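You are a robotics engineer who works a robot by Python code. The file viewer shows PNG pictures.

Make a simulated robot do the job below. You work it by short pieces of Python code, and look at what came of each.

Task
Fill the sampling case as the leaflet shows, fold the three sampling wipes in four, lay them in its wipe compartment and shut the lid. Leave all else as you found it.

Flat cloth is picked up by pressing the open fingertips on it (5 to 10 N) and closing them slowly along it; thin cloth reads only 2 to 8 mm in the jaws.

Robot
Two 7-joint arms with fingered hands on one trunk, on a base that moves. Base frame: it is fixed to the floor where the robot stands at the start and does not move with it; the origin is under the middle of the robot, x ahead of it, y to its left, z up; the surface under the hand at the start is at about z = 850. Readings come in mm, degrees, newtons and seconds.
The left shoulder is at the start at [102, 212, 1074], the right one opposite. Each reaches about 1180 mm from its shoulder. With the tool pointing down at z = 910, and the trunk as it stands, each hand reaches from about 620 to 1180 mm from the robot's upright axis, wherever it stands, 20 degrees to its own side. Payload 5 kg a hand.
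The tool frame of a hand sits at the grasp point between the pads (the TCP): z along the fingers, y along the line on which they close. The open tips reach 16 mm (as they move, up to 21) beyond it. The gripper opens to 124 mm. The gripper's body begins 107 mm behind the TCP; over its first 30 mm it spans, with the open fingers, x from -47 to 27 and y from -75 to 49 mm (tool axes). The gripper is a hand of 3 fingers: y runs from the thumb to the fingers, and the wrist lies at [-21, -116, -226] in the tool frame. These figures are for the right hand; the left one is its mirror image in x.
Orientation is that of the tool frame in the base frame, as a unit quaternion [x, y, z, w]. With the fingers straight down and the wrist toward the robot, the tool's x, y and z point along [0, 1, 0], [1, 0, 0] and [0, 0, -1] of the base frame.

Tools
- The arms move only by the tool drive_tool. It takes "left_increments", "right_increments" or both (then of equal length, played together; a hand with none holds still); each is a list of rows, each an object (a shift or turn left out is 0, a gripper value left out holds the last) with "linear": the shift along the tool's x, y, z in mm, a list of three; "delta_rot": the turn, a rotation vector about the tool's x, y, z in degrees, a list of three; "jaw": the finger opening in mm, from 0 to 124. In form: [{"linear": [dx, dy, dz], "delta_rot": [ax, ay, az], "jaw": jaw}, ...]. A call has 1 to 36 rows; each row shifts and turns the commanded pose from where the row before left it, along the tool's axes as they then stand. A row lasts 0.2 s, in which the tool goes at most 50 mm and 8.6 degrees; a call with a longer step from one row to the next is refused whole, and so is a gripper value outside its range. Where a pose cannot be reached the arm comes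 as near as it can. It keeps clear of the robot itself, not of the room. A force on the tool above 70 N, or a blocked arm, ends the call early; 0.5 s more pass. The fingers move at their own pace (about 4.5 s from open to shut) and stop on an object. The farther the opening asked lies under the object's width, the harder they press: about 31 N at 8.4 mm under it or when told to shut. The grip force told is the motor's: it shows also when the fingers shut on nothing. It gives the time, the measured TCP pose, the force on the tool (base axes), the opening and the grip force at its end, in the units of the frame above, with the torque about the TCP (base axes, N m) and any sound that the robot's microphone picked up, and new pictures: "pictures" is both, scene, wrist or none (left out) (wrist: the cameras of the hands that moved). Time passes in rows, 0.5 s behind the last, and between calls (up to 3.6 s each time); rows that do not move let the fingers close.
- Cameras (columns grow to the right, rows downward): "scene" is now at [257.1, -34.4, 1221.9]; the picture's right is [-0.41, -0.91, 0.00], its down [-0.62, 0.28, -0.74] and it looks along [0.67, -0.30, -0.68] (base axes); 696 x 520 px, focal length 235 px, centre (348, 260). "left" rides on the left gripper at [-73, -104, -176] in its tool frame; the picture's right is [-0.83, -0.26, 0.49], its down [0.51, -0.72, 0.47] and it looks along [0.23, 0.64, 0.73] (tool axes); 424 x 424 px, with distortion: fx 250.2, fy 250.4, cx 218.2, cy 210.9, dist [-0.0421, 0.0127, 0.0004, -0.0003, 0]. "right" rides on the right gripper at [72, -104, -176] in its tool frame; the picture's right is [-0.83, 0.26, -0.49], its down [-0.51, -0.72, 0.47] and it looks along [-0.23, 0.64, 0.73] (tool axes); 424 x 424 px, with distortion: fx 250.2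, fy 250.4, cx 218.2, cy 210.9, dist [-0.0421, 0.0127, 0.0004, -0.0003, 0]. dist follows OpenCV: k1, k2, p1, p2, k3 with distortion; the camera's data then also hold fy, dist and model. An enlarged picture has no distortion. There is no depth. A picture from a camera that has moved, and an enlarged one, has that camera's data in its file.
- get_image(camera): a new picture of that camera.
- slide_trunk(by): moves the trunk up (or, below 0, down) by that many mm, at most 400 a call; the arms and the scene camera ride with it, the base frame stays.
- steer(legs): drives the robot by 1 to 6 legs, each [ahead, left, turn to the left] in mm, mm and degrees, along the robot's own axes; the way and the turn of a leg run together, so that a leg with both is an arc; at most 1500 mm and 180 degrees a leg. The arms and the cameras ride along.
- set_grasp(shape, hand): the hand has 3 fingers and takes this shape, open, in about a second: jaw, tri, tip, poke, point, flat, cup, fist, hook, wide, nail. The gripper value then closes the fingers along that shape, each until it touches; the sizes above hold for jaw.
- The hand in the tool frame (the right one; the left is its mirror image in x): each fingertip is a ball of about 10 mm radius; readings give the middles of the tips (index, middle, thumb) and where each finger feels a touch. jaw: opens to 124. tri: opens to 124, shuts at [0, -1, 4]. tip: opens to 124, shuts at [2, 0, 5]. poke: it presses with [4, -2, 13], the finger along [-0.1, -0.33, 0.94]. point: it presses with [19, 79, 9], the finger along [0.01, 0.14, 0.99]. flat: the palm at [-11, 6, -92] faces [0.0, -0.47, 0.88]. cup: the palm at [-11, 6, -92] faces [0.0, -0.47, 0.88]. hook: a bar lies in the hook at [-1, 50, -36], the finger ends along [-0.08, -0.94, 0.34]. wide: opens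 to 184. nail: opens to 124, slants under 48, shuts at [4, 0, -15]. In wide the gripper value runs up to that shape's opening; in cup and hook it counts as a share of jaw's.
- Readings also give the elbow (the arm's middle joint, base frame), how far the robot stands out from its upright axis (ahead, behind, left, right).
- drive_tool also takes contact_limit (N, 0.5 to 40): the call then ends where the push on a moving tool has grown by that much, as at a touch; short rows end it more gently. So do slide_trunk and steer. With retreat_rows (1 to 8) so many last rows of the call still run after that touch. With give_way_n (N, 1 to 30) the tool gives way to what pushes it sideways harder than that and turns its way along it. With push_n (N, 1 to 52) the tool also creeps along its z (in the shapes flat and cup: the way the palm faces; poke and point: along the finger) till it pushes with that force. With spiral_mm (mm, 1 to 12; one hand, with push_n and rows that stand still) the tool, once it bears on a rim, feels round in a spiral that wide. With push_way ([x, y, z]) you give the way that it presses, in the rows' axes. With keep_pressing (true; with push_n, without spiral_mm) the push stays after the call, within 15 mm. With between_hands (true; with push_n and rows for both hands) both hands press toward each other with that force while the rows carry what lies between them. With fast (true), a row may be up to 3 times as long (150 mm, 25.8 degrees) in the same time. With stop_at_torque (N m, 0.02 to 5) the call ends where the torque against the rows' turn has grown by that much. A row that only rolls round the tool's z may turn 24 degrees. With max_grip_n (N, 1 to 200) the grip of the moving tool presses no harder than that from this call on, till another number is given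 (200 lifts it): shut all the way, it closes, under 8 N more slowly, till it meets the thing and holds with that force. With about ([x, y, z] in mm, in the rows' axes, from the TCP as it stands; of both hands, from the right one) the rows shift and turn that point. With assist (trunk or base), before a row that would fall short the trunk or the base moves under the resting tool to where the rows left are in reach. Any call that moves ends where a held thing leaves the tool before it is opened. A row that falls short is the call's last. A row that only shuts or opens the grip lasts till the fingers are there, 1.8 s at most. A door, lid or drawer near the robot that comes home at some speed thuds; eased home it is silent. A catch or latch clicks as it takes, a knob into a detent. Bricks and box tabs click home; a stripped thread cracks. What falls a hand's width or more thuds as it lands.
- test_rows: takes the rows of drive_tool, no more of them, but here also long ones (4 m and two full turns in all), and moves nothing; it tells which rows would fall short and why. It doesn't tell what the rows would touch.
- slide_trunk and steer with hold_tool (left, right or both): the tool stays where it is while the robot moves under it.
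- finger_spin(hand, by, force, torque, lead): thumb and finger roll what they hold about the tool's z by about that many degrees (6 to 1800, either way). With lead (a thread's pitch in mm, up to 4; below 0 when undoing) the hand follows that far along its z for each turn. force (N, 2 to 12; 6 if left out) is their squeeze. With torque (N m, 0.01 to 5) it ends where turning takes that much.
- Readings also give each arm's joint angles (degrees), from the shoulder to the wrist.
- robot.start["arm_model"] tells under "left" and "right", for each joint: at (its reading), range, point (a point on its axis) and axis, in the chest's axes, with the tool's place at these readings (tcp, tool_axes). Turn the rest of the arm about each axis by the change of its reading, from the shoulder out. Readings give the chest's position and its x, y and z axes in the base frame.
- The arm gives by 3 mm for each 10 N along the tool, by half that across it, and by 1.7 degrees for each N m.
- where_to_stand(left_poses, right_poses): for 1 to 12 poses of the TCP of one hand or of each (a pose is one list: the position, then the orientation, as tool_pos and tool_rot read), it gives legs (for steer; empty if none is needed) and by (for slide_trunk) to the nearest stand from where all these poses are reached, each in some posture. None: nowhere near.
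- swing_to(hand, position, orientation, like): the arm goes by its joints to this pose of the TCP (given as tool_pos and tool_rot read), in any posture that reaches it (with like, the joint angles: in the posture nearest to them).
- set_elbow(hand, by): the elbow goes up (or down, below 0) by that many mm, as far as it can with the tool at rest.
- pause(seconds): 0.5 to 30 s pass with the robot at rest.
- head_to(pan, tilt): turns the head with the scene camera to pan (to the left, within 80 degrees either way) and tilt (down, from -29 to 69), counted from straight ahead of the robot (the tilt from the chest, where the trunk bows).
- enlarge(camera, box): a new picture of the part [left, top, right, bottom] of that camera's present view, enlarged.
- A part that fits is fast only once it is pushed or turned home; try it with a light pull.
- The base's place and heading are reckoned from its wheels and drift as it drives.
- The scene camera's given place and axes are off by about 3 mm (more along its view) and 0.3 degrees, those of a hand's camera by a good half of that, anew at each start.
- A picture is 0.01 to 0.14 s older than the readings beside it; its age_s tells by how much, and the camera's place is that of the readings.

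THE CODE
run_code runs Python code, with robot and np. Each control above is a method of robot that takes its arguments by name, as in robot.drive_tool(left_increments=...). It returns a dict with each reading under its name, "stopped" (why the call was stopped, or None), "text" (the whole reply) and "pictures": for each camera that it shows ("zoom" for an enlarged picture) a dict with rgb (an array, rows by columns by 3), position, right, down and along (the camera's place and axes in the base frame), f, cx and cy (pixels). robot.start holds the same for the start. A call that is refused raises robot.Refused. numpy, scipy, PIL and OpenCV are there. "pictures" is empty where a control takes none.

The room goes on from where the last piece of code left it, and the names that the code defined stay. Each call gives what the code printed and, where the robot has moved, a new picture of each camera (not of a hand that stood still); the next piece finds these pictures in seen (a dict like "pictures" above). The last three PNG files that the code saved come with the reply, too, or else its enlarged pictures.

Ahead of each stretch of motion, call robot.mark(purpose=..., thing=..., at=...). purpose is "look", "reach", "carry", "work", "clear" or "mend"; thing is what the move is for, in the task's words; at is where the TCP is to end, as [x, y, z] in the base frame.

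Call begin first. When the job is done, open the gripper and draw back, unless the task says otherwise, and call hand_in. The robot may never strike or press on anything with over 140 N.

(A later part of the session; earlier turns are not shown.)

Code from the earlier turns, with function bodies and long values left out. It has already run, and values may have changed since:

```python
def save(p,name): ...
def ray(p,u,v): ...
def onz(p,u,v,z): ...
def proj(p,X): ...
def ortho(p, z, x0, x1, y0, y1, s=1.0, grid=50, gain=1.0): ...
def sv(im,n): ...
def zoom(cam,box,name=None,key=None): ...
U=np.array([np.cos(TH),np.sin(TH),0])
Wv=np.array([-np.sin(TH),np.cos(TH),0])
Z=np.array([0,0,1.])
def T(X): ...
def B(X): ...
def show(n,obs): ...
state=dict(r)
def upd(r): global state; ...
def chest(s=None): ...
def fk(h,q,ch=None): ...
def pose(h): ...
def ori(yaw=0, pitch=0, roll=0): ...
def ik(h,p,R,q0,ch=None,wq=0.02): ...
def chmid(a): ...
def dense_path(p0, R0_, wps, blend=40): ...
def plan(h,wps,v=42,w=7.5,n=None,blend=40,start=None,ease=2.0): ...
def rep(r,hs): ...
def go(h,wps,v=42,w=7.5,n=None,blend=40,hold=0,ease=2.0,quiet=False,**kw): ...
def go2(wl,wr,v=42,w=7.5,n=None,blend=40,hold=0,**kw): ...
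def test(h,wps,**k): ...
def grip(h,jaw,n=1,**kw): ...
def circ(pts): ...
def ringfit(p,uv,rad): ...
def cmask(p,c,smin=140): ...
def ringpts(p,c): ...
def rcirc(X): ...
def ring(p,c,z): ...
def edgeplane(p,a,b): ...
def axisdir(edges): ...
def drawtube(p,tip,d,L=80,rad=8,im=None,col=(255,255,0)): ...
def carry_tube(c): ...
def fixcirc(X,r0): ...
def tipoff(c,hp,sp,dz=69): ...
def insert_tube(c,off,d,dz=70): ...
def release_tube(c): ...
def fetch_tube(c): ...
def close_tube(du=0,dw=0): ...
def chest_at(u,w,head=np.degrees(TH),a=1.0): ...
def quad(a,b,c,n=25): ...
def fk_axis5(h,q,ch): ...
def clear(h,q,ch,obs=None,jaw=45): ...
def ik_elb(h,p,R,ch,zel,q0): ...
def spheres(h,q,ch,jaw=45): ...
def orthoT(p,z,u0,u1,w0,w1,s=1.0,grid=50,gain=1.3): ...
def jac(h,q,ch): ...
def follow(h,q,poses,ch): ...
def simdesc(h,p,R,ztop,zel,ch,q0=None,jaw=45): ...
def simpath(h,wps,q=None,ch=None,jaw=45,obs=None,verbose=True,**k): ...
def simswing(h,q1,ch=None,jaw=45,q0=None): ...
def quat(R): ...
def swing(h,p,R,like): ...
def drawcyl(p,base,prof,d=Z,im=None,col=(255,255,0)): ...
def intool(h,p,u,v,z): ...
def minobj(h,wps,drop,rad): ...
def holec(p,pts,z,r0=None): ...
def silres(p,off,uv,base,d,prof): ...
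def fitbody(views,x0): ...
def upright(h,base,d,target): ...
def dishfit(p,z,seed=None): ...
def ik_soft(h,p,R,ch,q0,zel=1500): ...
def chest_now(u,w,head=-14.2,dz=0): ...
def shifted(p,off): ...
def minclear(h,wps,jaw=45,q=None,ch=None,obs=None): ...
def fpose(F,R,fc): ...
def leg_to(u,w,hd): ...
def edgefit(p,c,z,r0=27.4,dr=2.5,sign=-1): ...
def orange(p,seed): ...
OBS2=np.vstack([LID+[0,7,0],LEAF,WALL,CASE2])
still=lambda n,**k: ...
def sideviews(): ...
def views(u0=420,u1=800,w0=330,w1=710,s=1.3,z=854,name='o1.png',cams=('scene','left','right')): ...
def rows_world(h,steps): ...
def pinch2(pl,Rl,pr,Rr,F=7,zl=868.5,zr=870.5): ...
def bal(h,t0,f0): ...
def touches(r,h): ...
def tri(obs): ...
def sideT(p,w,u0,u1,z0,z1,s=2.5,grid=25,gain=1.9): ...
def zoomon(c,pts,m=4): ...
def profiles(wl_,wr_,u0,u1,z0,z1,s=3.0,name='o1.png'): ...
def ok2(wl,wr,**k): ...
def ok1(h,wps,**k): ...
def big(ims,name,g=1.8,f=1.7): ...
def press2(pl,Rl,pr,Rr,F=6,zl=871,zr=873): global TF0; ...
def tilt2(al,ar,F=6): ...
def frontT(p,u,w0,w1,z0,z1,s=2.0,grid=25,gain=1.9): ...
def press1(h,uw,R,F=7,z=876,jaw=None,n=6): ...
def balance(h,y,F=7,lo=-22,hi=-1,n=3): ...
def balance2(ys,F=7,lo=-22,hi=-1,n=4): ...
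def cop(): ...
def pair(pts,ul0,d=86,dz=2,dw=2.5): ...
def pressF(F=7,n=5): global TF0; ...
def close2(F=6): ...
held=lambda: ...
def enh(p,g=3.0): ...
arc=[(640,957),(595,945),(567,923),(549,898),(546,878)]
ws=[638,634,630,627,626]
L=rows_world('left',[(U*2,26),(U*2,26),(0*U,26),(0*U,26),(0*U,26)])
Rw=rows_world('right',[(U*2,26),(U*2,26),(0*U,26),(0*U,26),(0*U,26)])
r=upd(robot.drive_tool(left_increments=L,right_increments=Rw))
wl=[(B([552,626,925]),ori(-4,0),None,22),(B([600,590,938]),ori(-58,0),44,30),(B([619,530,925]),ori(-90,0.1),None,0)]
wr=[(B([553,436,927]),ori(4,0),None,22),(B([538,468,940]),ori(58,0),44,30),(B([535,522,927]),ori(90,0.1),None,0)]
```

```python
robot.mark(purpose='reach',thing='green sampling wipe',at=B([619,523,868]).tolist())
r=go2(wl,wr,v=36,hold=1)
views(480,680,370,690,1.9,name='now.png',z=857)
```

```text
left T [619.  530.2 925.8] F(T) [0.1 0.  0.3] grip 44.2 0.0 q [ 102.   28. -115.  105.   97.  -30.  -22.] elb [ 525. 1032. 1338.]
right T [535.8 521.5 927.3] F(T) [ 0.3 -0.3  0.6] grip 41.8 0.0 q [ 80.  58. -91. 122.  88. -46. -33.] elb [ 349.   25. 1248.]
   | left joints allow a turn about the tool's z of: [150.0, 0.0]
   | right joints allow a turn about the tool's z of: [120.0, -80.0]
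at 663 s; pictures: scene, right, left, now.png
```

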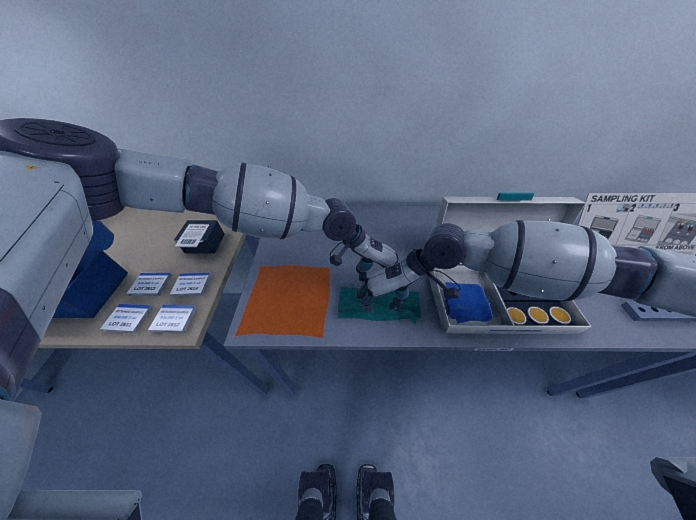

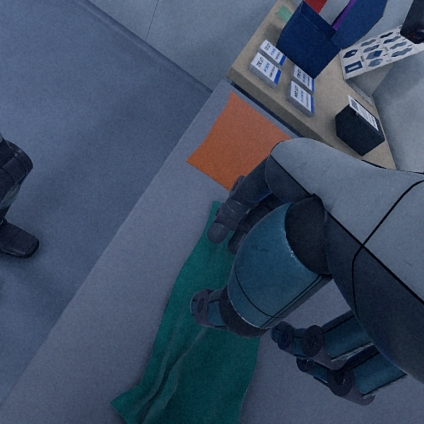

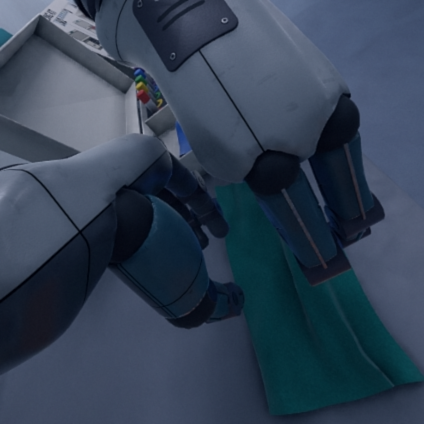

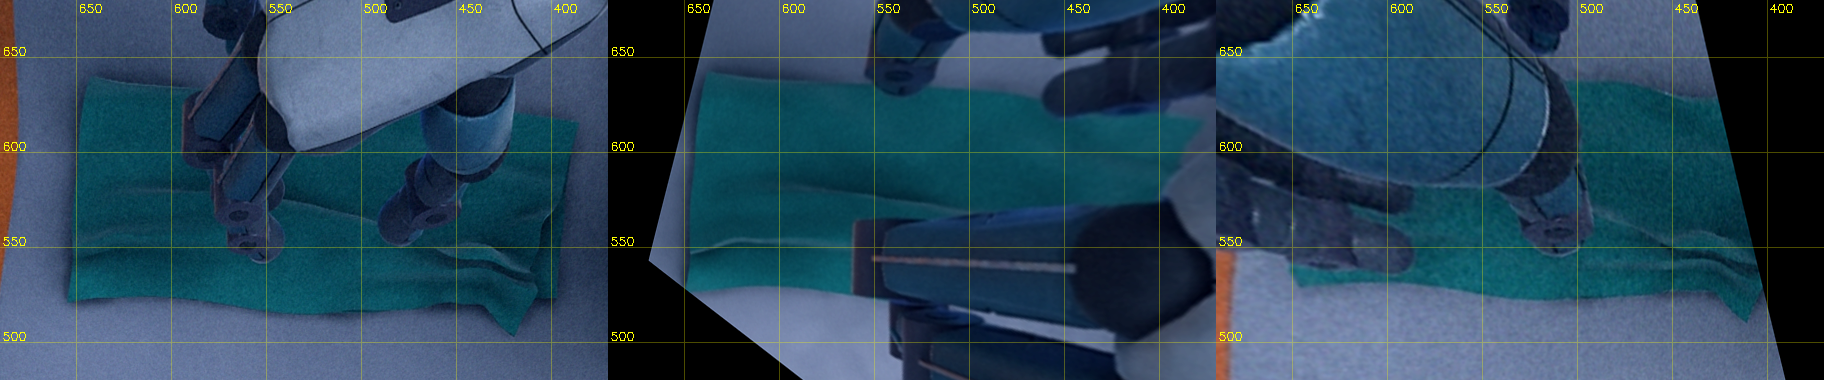

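```python
wl=[(B([622,514,890]),ori(-90,0.1),None,10),(B([622,514,872]),ori(-90,0.1),None,0)]
wr=[(B([539,522,892]),ori(89,0.1),None,10),(B([539,522,874]),ori(89,0.1),None,0)]
if ok2(wl,wr,v=18):
    go2(wl,wr,v=18,hold=1)
    pressF(6,7)
    views(480,680,420,620,2.4,name='now.png',z=853)
```

```text
left T [621.9 514.5 871.7] F(T) [ 0.2 -0.1  0.4] grip 44.2 0.1 q [  98.   25. -117.  100.   94.  -27.  -21.] elb [ 534. 1005. 1307.]
right T [538.3 522.3 874.3] F(T) [-0.1 -0.1  0.1] grip 41.8 0.1 q [ 77.  56. -94. 118.  86. -42. -35.] elb [ 353.   34. 1227.]
   | left joints allow a turn about the tool's z of: [150.0, 0.0]
   | right joints allow a turn about the tool's z of: [160.0, -70.0]
left [621.3 514.  865.6] (array([-11.8,  22.1]), array([ 0.9, -0.1, -7.4])) [None, None, [-5.0, -37.6, 16.4]] 41.8
right [538.1 522.9 867.6] (array([ -2.5, -11.2]), array([-0.5, -1.1, -6.2])) None 44.0
at 667 s; pictures: scene, right, left, now.png
```

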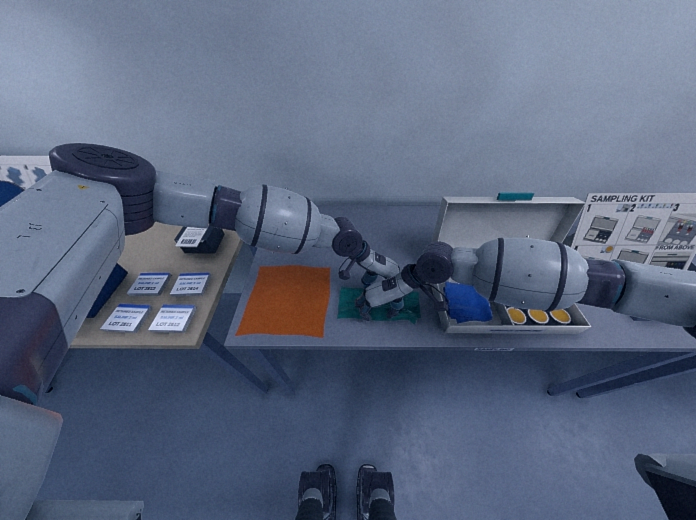

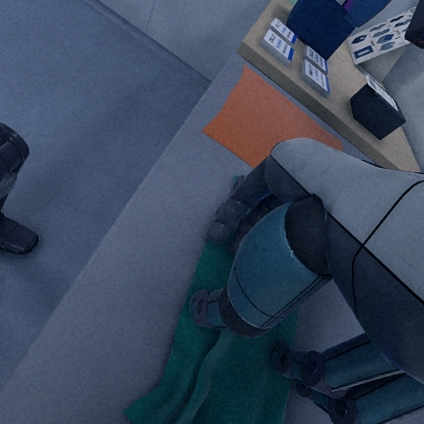

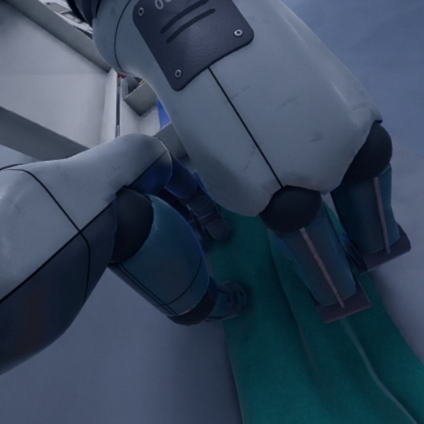

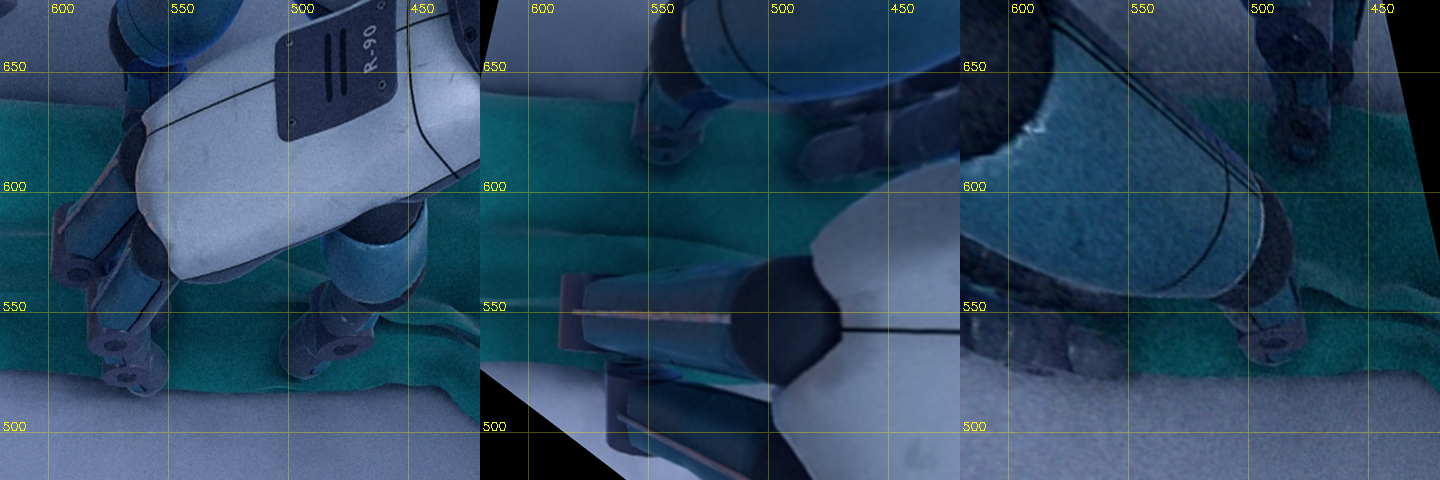

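```python
robot.mark(purpose='work',thing='green sampling wipe',at=B([622,514,1030]).tolist())
close2(6)
wl=[(B([622,514,902]),ori(-90,0),None,0)]; wr=[(B([538.5,521,904]),ori(89,0),None,0)]
r=go2(wl,wr,v=14,hold=1); print(held())
if held():
    wl=[(B([624,505,1030]),ori(-90,0),None,0)]; wr=[(B([539,508,1032]),ori(90,0),None,0)]
    if ok2(wl,wr,v=24):
        r=go2(wl,wr,v=24,hold=1); print(held())
ps=zoomon('scene',[B([500,620,1060]),B([500,400,850]),B([640,620,850]),B([640,400,1060])]); sv(enh(ps),'z1.png')
```

```text
left [620.6 514.3 865.7] 0.0 24.6 [[-8.4, 4.4, 4.8], [15.0, 4.0, 4.4], [-0.1, -11.2, 3.9]] None
right [538.  522.9 868.8] 0.0 24.9 [[6.5, 4.5, 5.0], [-14.5, 5.3, 4.0], [-1.4, -12.7, 5.2]] None
left T [623.4 514.8 900.6] F(T) [-0.4 -0.4  0.2] grip 0.0 25.3 q [ 100.   26. -116.  102.   95.  -28.  -22.] elb [ 532. 1013. 1321.]
right T [538.7 520.4 901.2] F(T) [ 0.7 -0.4  0.1] grip 0.0 24.7 q [ 78.  57. -92. 120.  87. -44. -34.] elb [ 350.   28. 1237.]
   | left joints allow a turn about the tool's z of: [150.0, 0.0]
   | right joints allow a turn about the tool's z of: [120.0, -70.0]
True
left T [ 623.8  504.9 1029.3] F(T) [-0.5 -0.3  0.2] grip 0.0 25.0 q [ 108.   28. -110.  107.  102.  -36.  -19.] elb [ 527. 1026. 1391.]
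right T [ 538.4  508.1 1031.7] F(T) [0.8 0.  0. ] grip 0.0 25.2 q [ 87.  61. -87. 126.  97. -54. -32.] elb [ 341.   10. 1293.]
   | left joints allow a turn about the tool's z of: [150.0, -10.0]
   | right joints allow a turn about the tool's z of: [160.0, -70.0]
True
at 674 s; pictures: scene, right, left, z1.png
```

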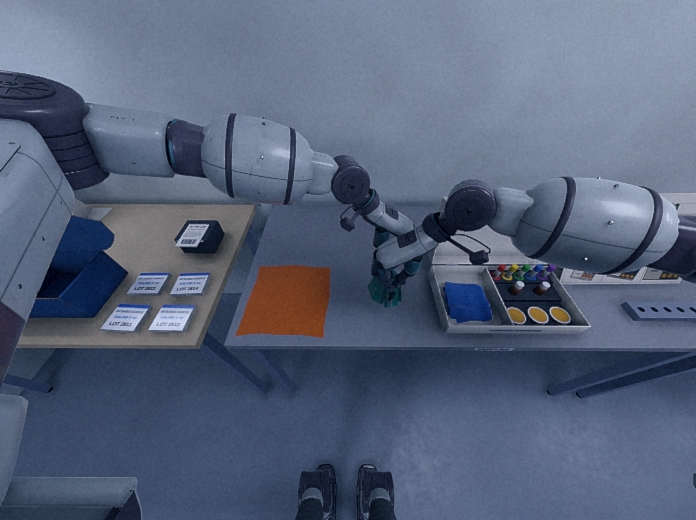

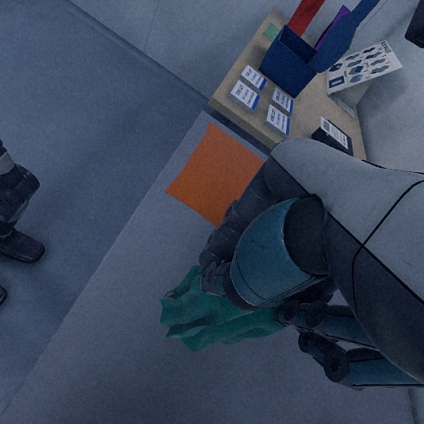

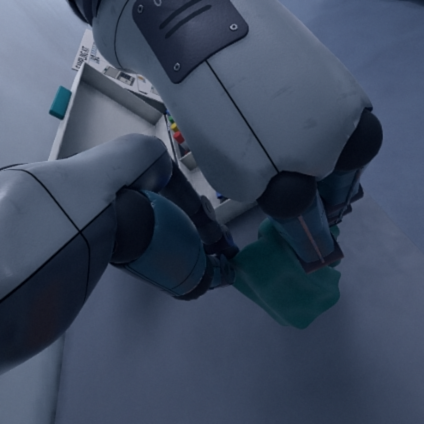

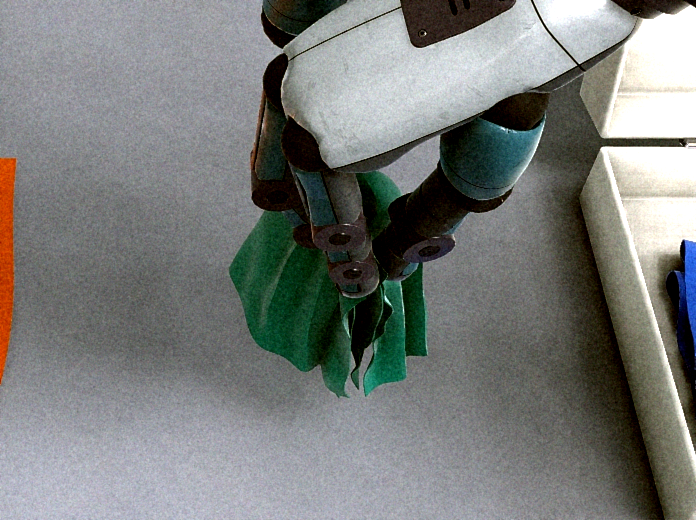

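```python
ps=zoomon('scene',[B([520,560,1030]),B([520,450,890]),B([640,560,890]),B([560,450,1030])]); sv(enh(ps),'z1.png')
pr=zoom('right',[150,240,300,390]); pl=zoom('left',[215,200,365,350]); big([pr,pl],'z2.png',g=2.2,f=1.8)
views(470,720,130,350,3.0,name='now.png',z=866,cams=('scene',))
```

```text
at 674 s; pictures: z1.png, z2.png, now.png
```

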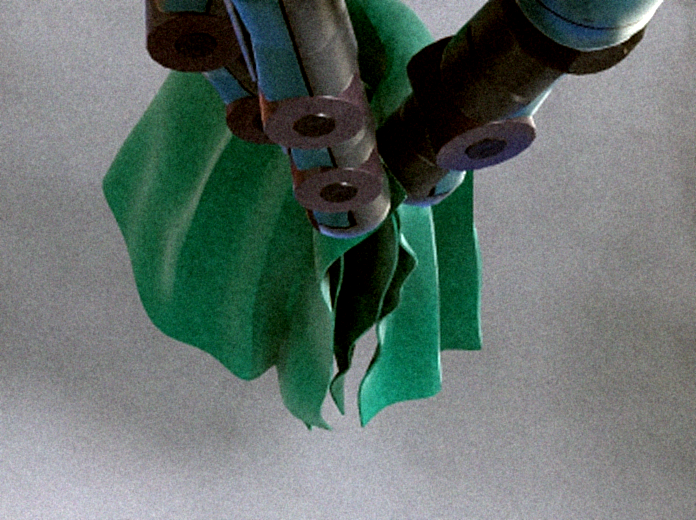

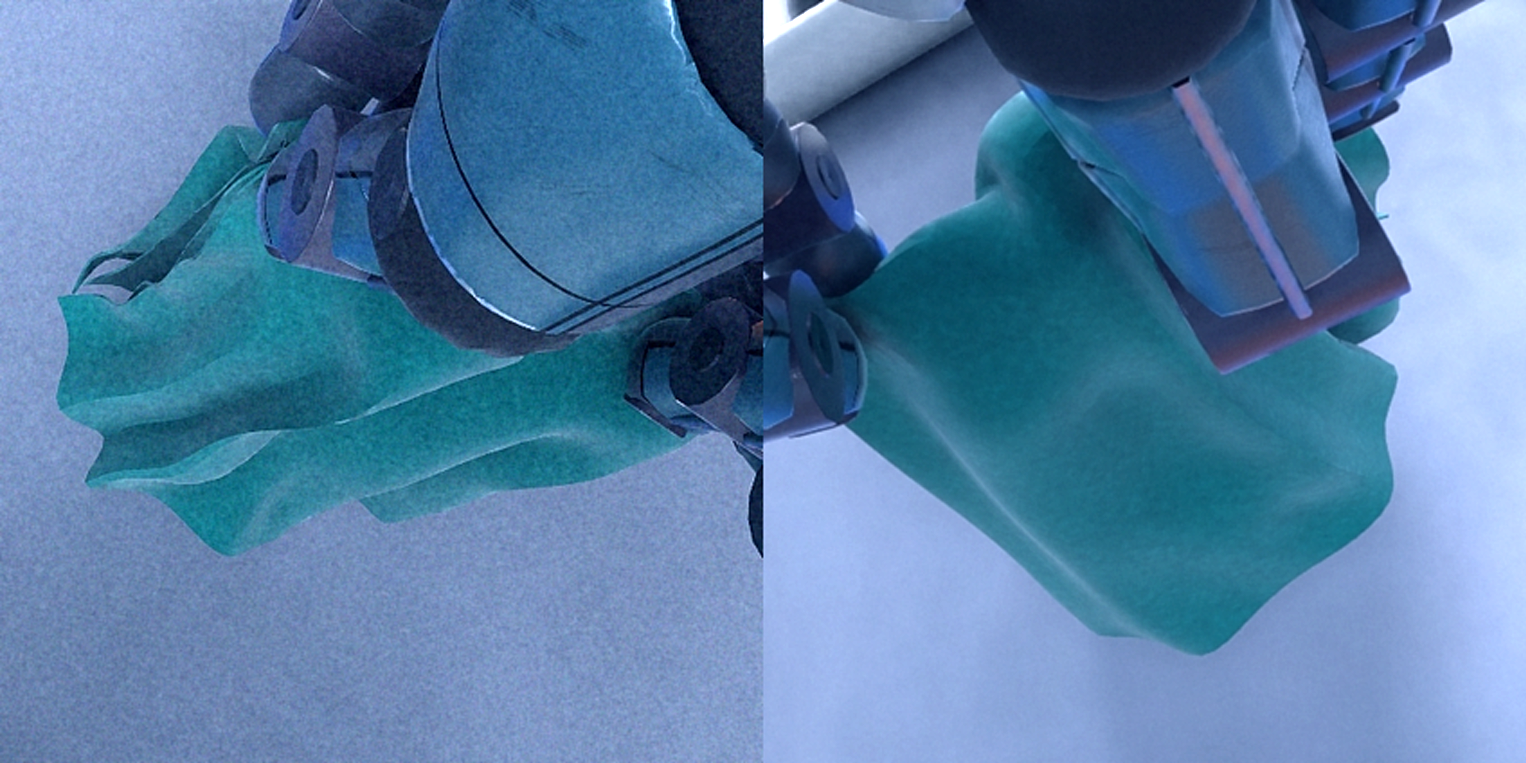

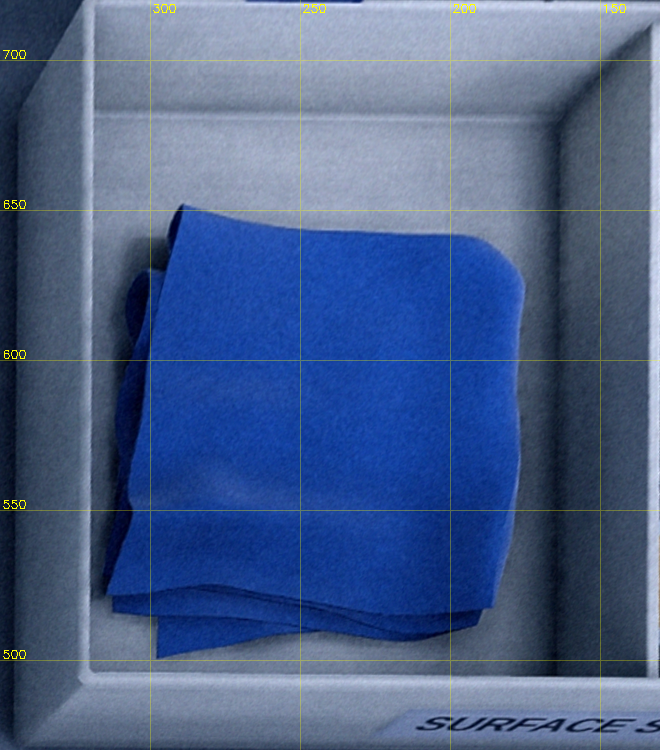

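```python
RL=ori(-90,0); RR=ori(90,0)
robot.mark(purpose='carry',thing='green sampling wipe',at=B([624,206,908]).tolist())
wl,wr=pair([(628,420,980,35),(624,320,962,30),(624,246,926,20),(624,207,908,0)],0,d=85)
minclear('right',wr,0); minclear('left',wl,0)
if ok2(wl,wr,v=20):
    r=go2(wl,wr,v=20,hold=1); print(held())
    views(470,720,130,370,2.4,name='now.png',z=880)
```

```text
min clear ('tips', 138) at [539. 213. 912.] end q [ 75.  81. -88. 106. 119. -56. -83.]
min clear ('tips', 53) at [624. 211. 910.] end q [  95.   -9. -110.   71.   98.  -33.  -14.]
left T [623.5 207.5 906.8] F(T) [-0.3  0.   0.1] grip 0.0 24.5 q [ 86.  -7. -99.  71.  86. -42. -14.] elb [ 540.  743. 1228.]
right T [540.2 210.4 909.3] F(T) [ 0.3 -0.2  0.2] grip 0.0 25.0 q [ 74.  81. -87. 106. 118. -57. -83.] elb [ 183.  -56. 1309.]
   | left joints allow a turn about the tool's z of: [50.0, -80.0]
   | right joints allow a turn about the tool's z of: [50.0, -70.0]
True
at 678 s; pictures: scene, right, left, now.png
```

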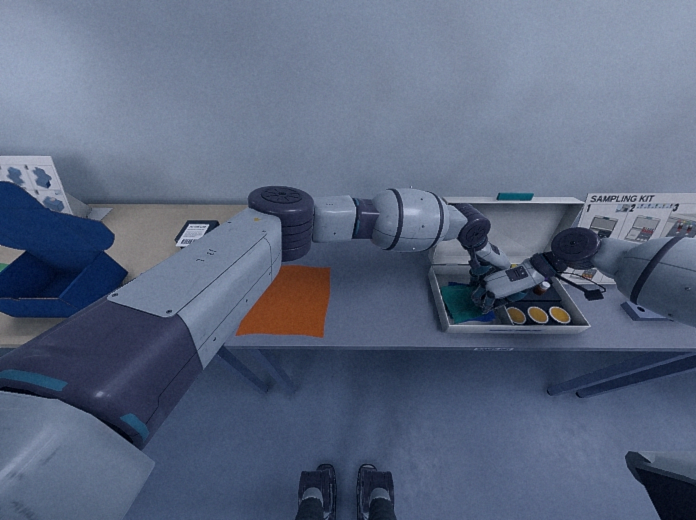

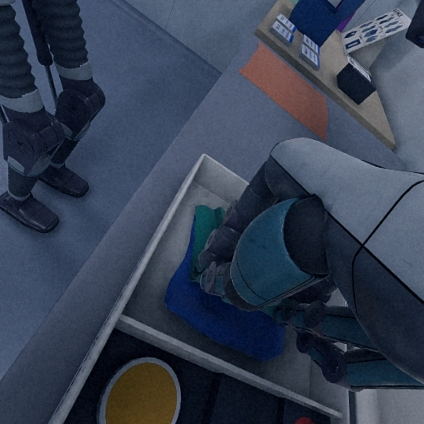

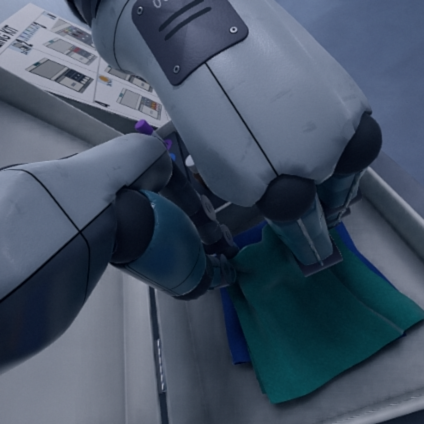

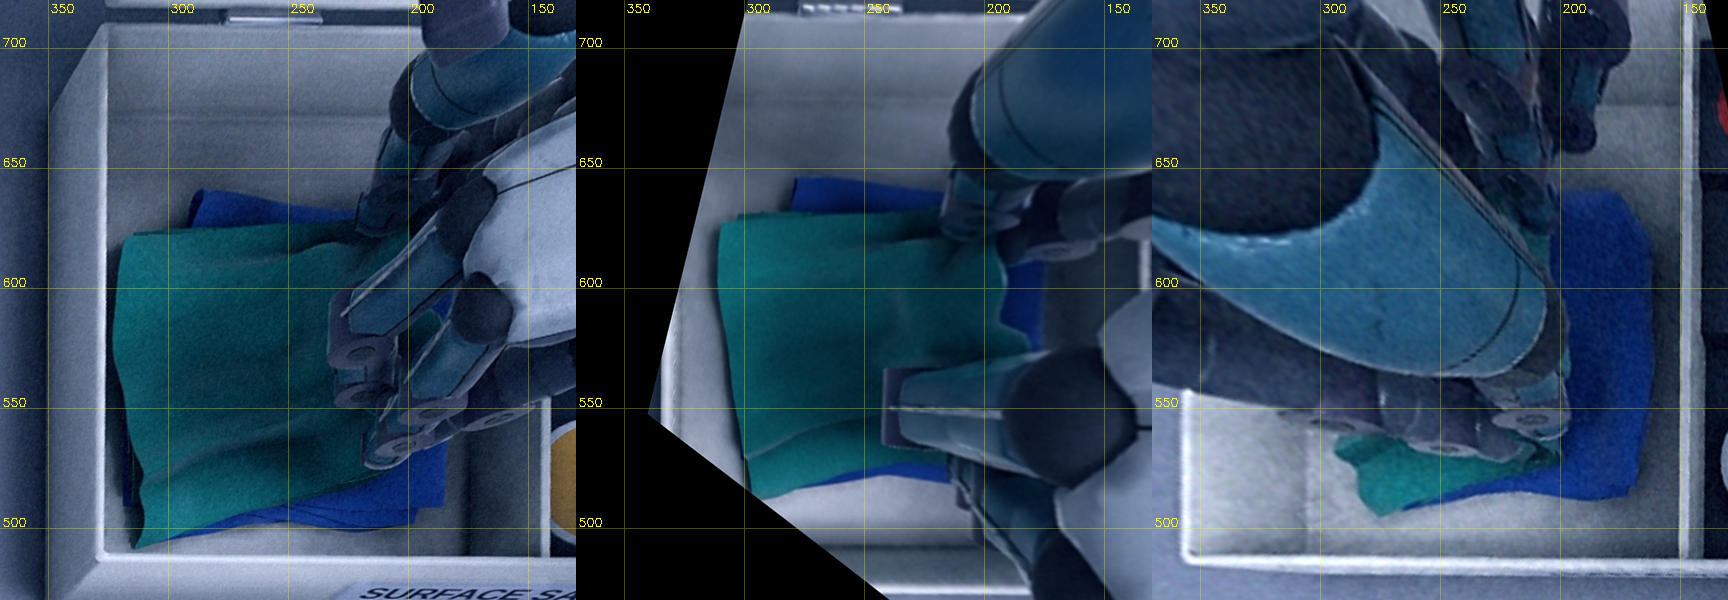

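```python
robot.mark(purpose='clear',thing='green sampling wipe',at=B([624,240,975]).tolist())
st=[(-Wv*3.5-Z*3,20),(0*U,20),(0*U,20),(0*U,20)]
r=upd(robot.drive_tool(left_increments=rows_world('left',st),right_increments=rows_world('right',st))); rep(r,['left','right'])
wl,wr=pair([(624,205,945,20),(624,245,980,0)],0,d=85)
if ok2(wl,wr,v=26):
    r=go2(wl,wr,v=26)
views(470,720,130,370,2.4,name='now.png',z=885)
views(440,760,660,980,2.4,name='o.png',z=851,cams=('scene',))
```

```text
left T [623.8 204.2 904.3] F(T) [ 0.1 -0.4  0.3] grip 22.7 0.1 q [ 85.  -7. -97.  71.  84. -44. -14.] elb [ 537.  741. 1217.]
right T [540.3 206.2 906.4] F(T) [ 0.3 -0.4  0.3] grip 22.7 0.1 q [ 74.  81. -87. 105. 119. -57. -84.] elb [ 182.  -56. 1308.]
   | left_mean force: [-0.06, -0.23, 0.18]
   | right_mean force: [0.22, -0.38, 0.37]
   | left joints allow a turn about the tool's z of: [50.0, -80.0]
   | right joints allow a turn about the tool's z of: [50.0, -70.0]
left T [623.3 243.9 980.2] F(T) [ 0.3 -0.3  0.2] grip 22.9 0.0 q [ 88.  -1. -91.  81.  82. -50. -10.] elb [ 551.  792. 1238.]
right T [538.3 247.2 982.1] F(T) [ 0.3 -0.2  0.5] grip 22.7 0.2 q [ 77.  82. -82. 113. 117. -60. -74.] elb [ 176.  -59. 1322.]
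   | left joints allow a turn about the tool's z of: [80.0, -80.0]
   | right joints allow a turn about the tool's z of: [170.0, -70.0]
at 681 s; pictures: scene, right, left, now.png, o.png
```

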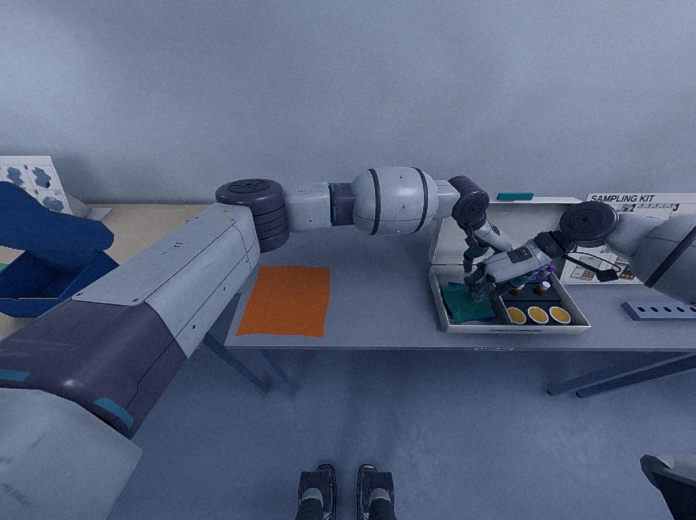

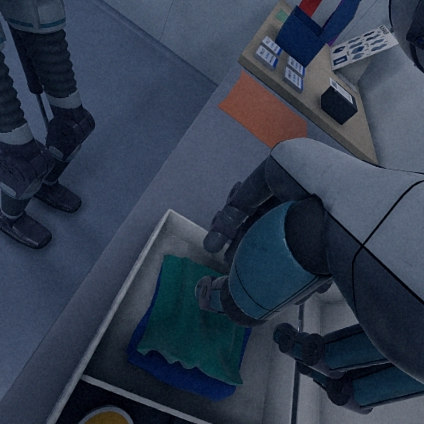

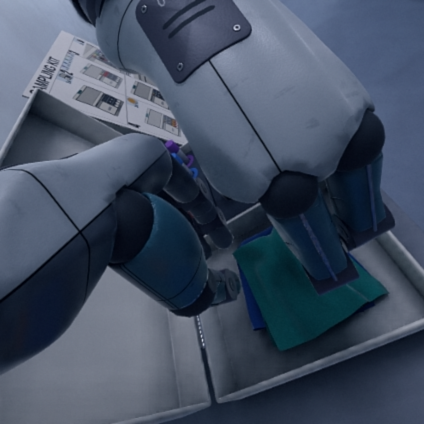

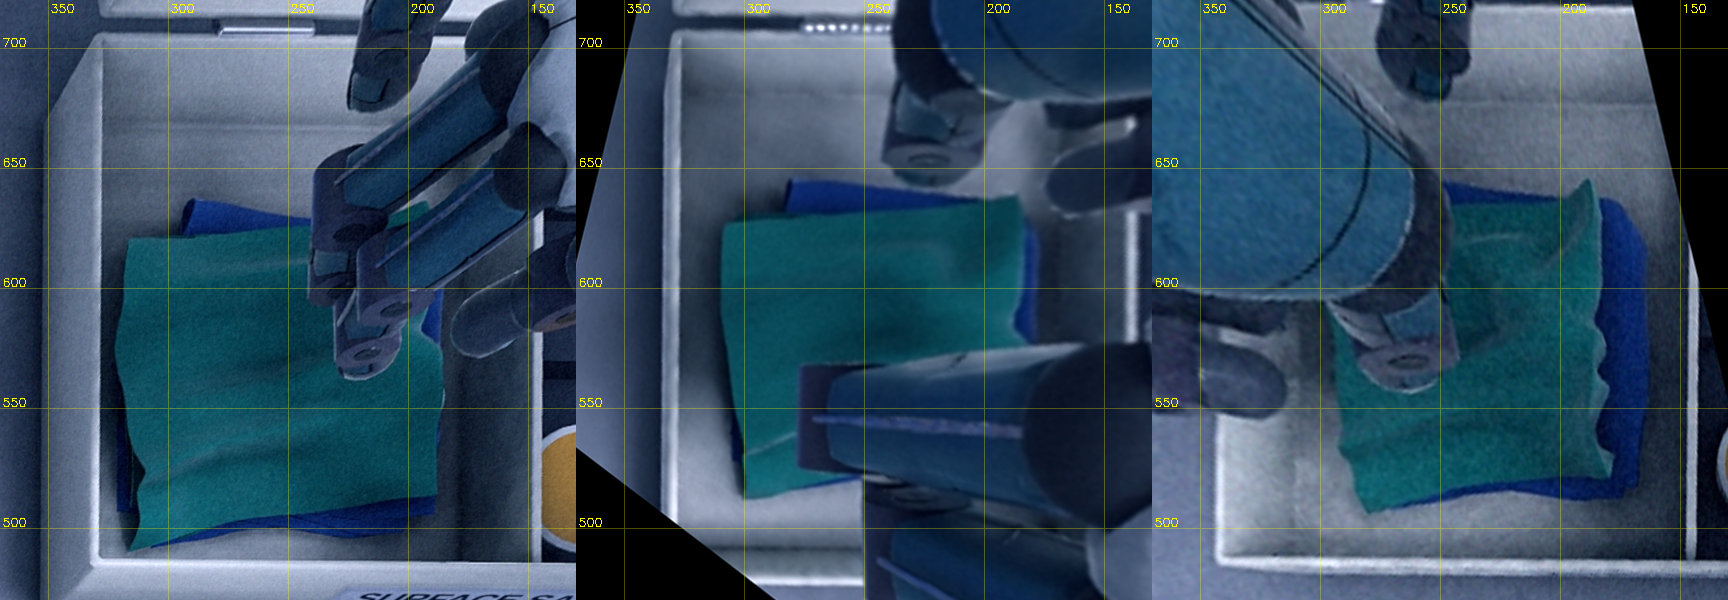

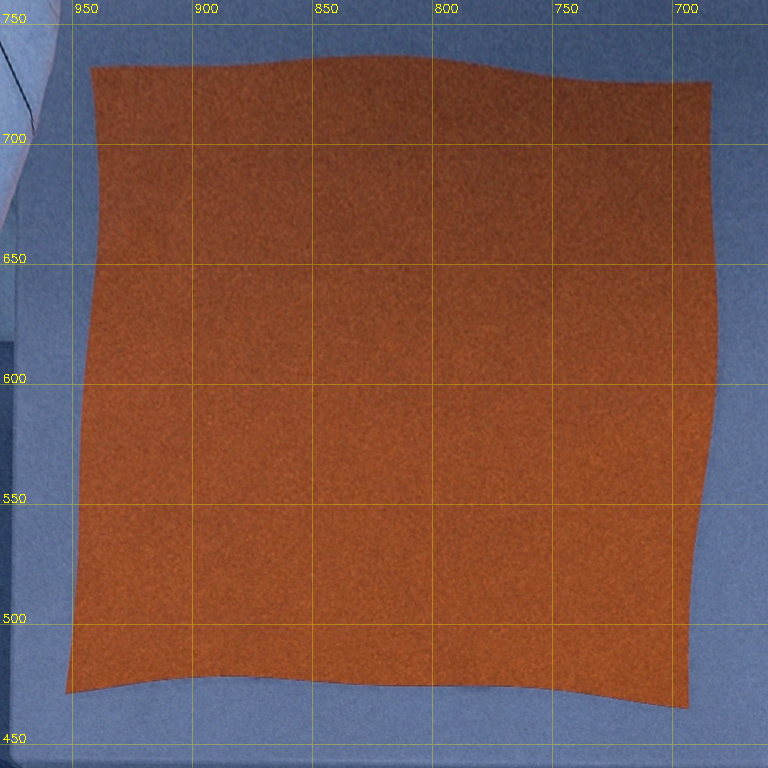

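```python
print(OBS2 if len(str(OBS2))<3000 else type(OBS2))
pz=zoom('scene',[0,140,260,340]); pr=zoom('right',[230,0,380,150]); sv(enh(pz),'z1.png'); big([pr],'z2.png',g=2.2,f=1.8)
```

```text
[[705.  -64.  903. ]
 [706.6 -64.  908.3]
 [708.2 -64.  913.7]
 ...
 [703.  336.  899. ]
 [703.  336.  900. ]
 [703.  336.  901. ]]
at 681 s; pictures: z1.png, z2.png
```

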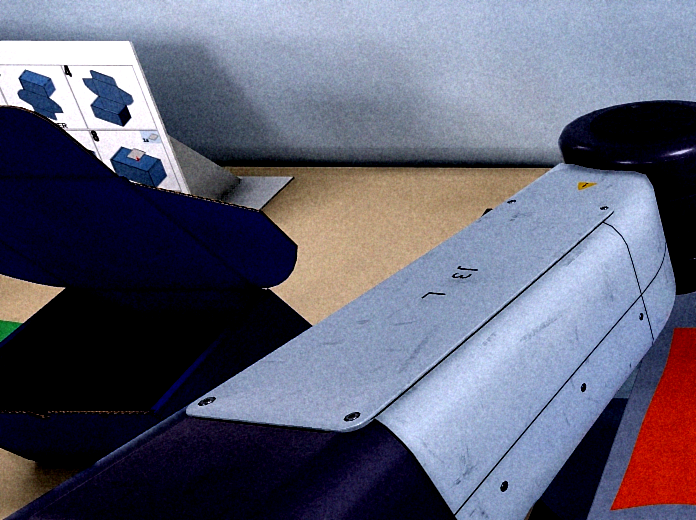

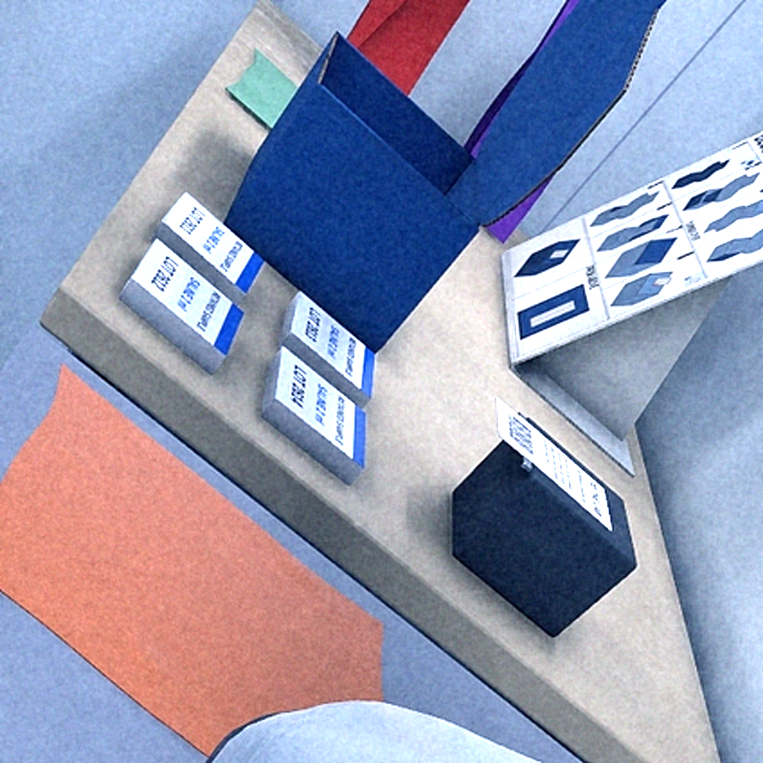

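```python
print(tri([(pz,(152,412)),(pr,(320/1.8,80/1.8))]))
print(tri([(pz,(230,325)),(pr,(481/1.8,228/1.8))]))
print(tri([(pz,(297,246)),(pr,(628/1.8,90/1.8))]))
print(tri([(pz,(262,210)),(pr,(662/1.8,3/1.8))]))
print(tri([(pz,(132,42)),(pr,(763/1.8,268/1.8))]))
gx=lambda a,b,n=12: np.linspace(a,b,n)
BOX=np.array([[u,w,z] for u in gx(500,720) for w in gx(1390,1650) for z in gx(900,1020,5)]+[[u,w,z] for u in gx(650,800) for w in gx(1300,1700) for z in gx(1000,1200,8)])
OBS3=np.vstack([OBS2,BOX])
wl=[(B([620,420,990]),ori(-70,0),None,60),(B([560,800,960]),ori(-15,0),41,60),(B([514,917,915]),ori(0,0.1),None,20),(B([514,917,882]),ori(0,0.1),None,0)]
wr=[(B([535,350,992]),ori(78,0),None,60),(B([520,620,962]),ori(18,0),41,60),(B([507,720,917]),ori(3,0.2),None,20),(B([507,720,884]),ori(3,0.2),None,0)]
ql=simpath('left',wl,obs=OBS3); qr=simpath('right',wr,obs=OBS3)
print(ok2(wl,wr,v=42))
```

```text
(array([ 533., 1401.,  971.]), [3.5, 3.5])
(array([ 697., 1448.,  951.]), [28.5, 28.5])
(array([ 682., 1254., 1088.]), [21.0, 21.0])
(array([ 670., 1248., 1134.]), [10.3, 10.3])
(array([1042., 1726., 1077.]), [29.5, 29.5])
left 20 rows end q [ 66.  78. -94. 136.  16. -59.  83.] elb [ 197. 1295. 1278.] min clear ('tips', 67) row 3 end [('fore', 311), ('upper', 339)] err 0.0 qmin [ 66.   1. -94.  82.  16. -64.  -8.] qmax [ 89.  79. -90. 139.  81. -49.  83.]
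right 16 rows end q [  62.   23.  -89.  126.   13. -100.   89.] elb [ 432.  254. 1066.] min clear ('tips', 67) row 1 end [('upper', 104), ('fore', 118)] err 0.0 qmin [  62.   23.  -89.  114.   13. -102.  -71.] qmax [ 79.  82. -82. 139. 116. -44.  89.]
True
at 681 s; pictures: scene
```

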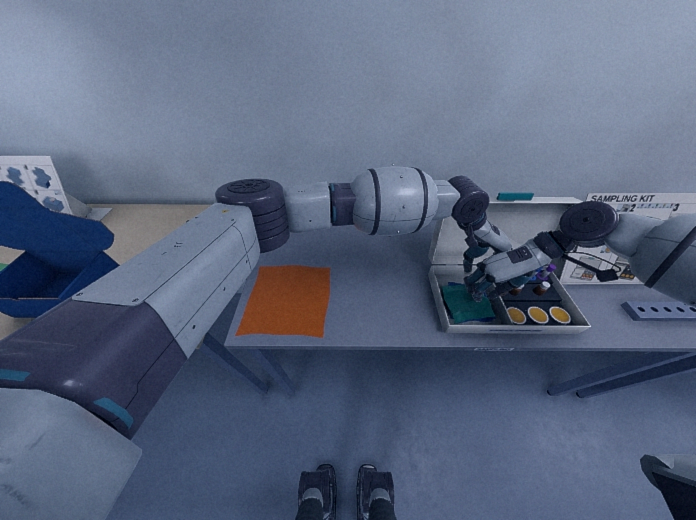

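```python
robot.mark(purpose='reach',thing='orange sampling wipe',at=B([514,917,866]).tolist())
r=go2(wl,wr,v=42,hold=1)
views(440,600,660,980,2.0,name='now.png',z=851)
views(470,720,130,370,2.4,name='c.png',z=885,cams=('scene',))
```

```text
left T [514.8 918.  884.4] F(T) [ 0.4 -0.4  0.5] grip 42.0 0.1 q [ 65.  78. -92. 136.  16. -59.  82.] elb [ 195. 1296. 1277.]
right T [509.  720.7 885. ] F(T) [ 0.  -0.2  0.3] grip 41.6 0.2 q [  62.   23.  -89.  126.   14. -100.   90.] elb [ 434.  254. 1068.]
   | left joints allow a turn about the tool's z of: [250.0, -100.0]
   | right joints allow a turn about the tool's z of: [20.0, -270.0]
at 685 s; pictures: scene, right, left, now.png, c.png
```

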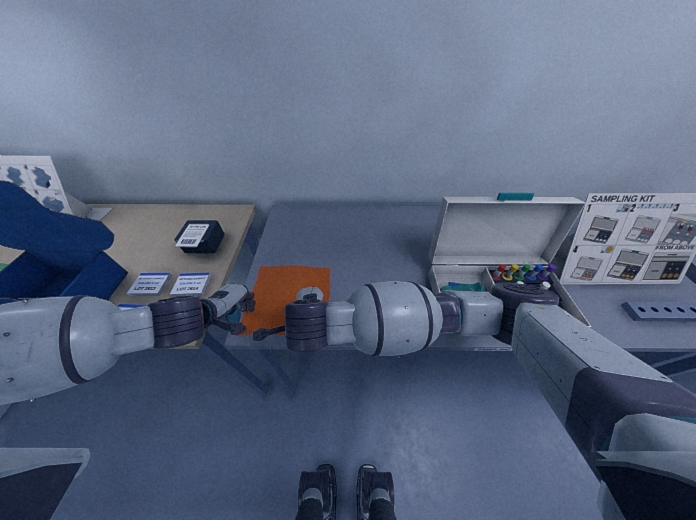

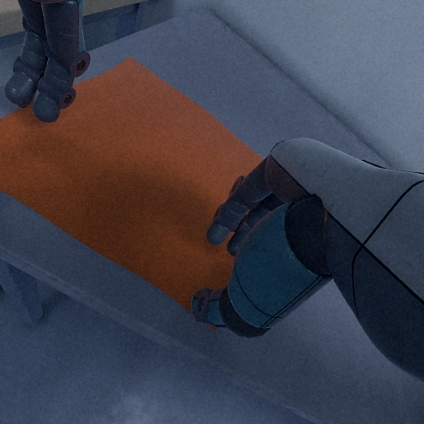

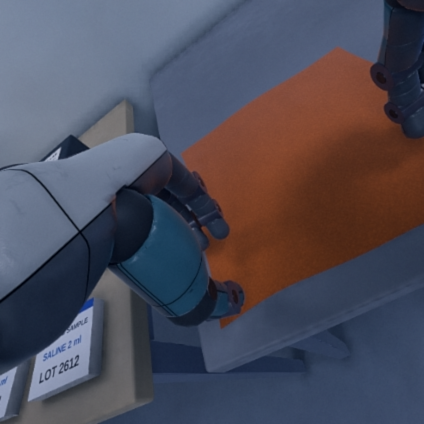

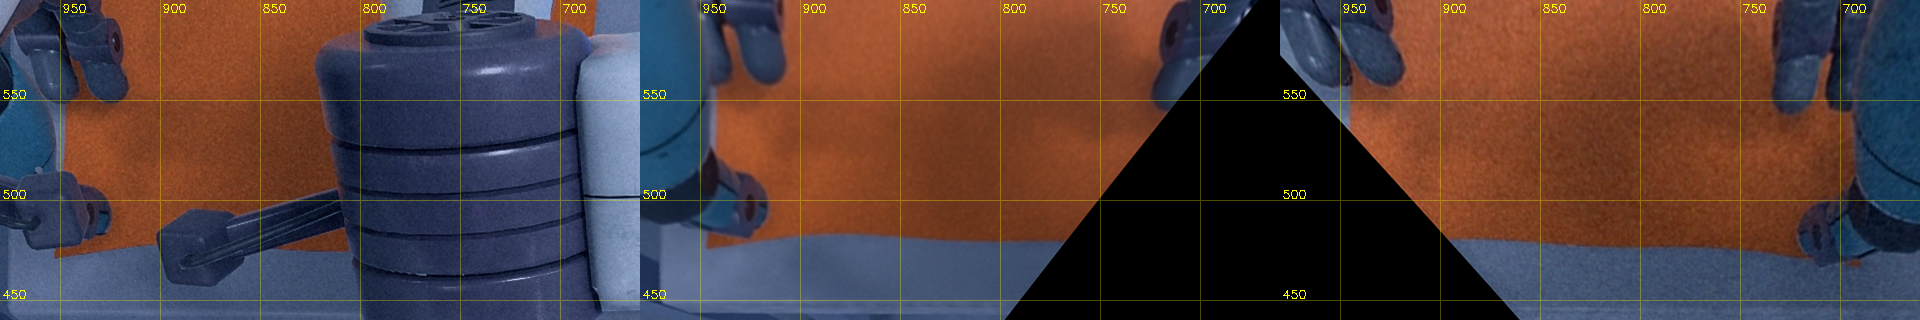

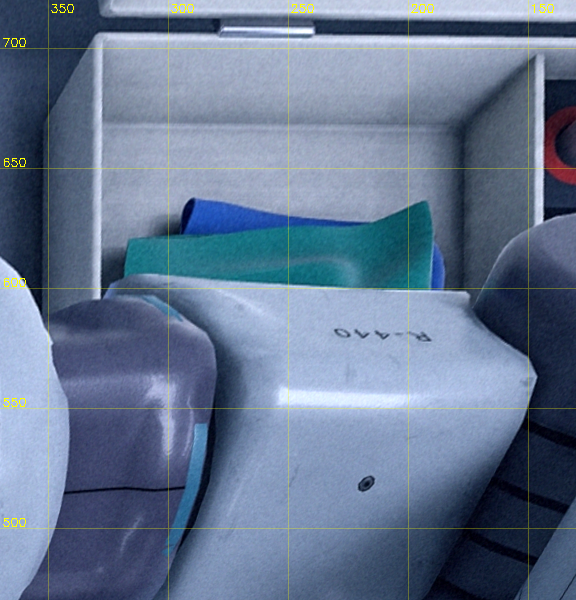

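```python
wl=[(B([512,915,870]),ori(0,-0.3),None,0)]; wr=[(B([507,718,871]),ori(3,0.0),None,0)]
go2(wl,wr,v=12,hold=1)
pressF(6,6)
for h in ('left','right'): print(state[h+'_fingertips'], np.degrees(np.arcsin(pose(h)[1][2,1])))
```

```text
left T [512.1 915.1 869.4] F(T) [ 0.  -0.1  0.2] grip 42.0 0.0 q [ 64.  77. -92. 135.  15. -59.  83.] elb [ 201. 1293. 1269.]
right T [507.7 717.8 870.3] F(T) [ 0.5 -0.1  0.5] grip 41.6 0.1 q [ 62.  24. -90. 125.  13. -99.  90.] elb [ 431.  252. 1065.]
   | left joints allow a turn about the tool's z of: [50.0, -100.0]
   | right joints allow a turn about the tool's z of: [20.0, -280.0]
left [512.4 914.3 865.5] (array([-5.8,  0.4]), array([ 0.2,  0.4, -7.4])) [None, None, [-5.7, -35.6, 17.1]] 38.7
right [507.2 717.9 866.3] (array([13. , -2.9]), array([-1.1, -0.3, -7.2])) [None, None, [4.2, -35.1, 17.1]] 38.5
[[-7.9, 30.7, 4.9], [15.7, 30.1, 4.1], [0.4, -30.5, 4.3]] -0.18052366426522765
[[7.4, 29.7, 4.3], [-15.4, 29.5, 4.1], [0.0, -31.1, 4.1]] -0.016161175590852013
at 688 s; pictures: scene, right, left
```

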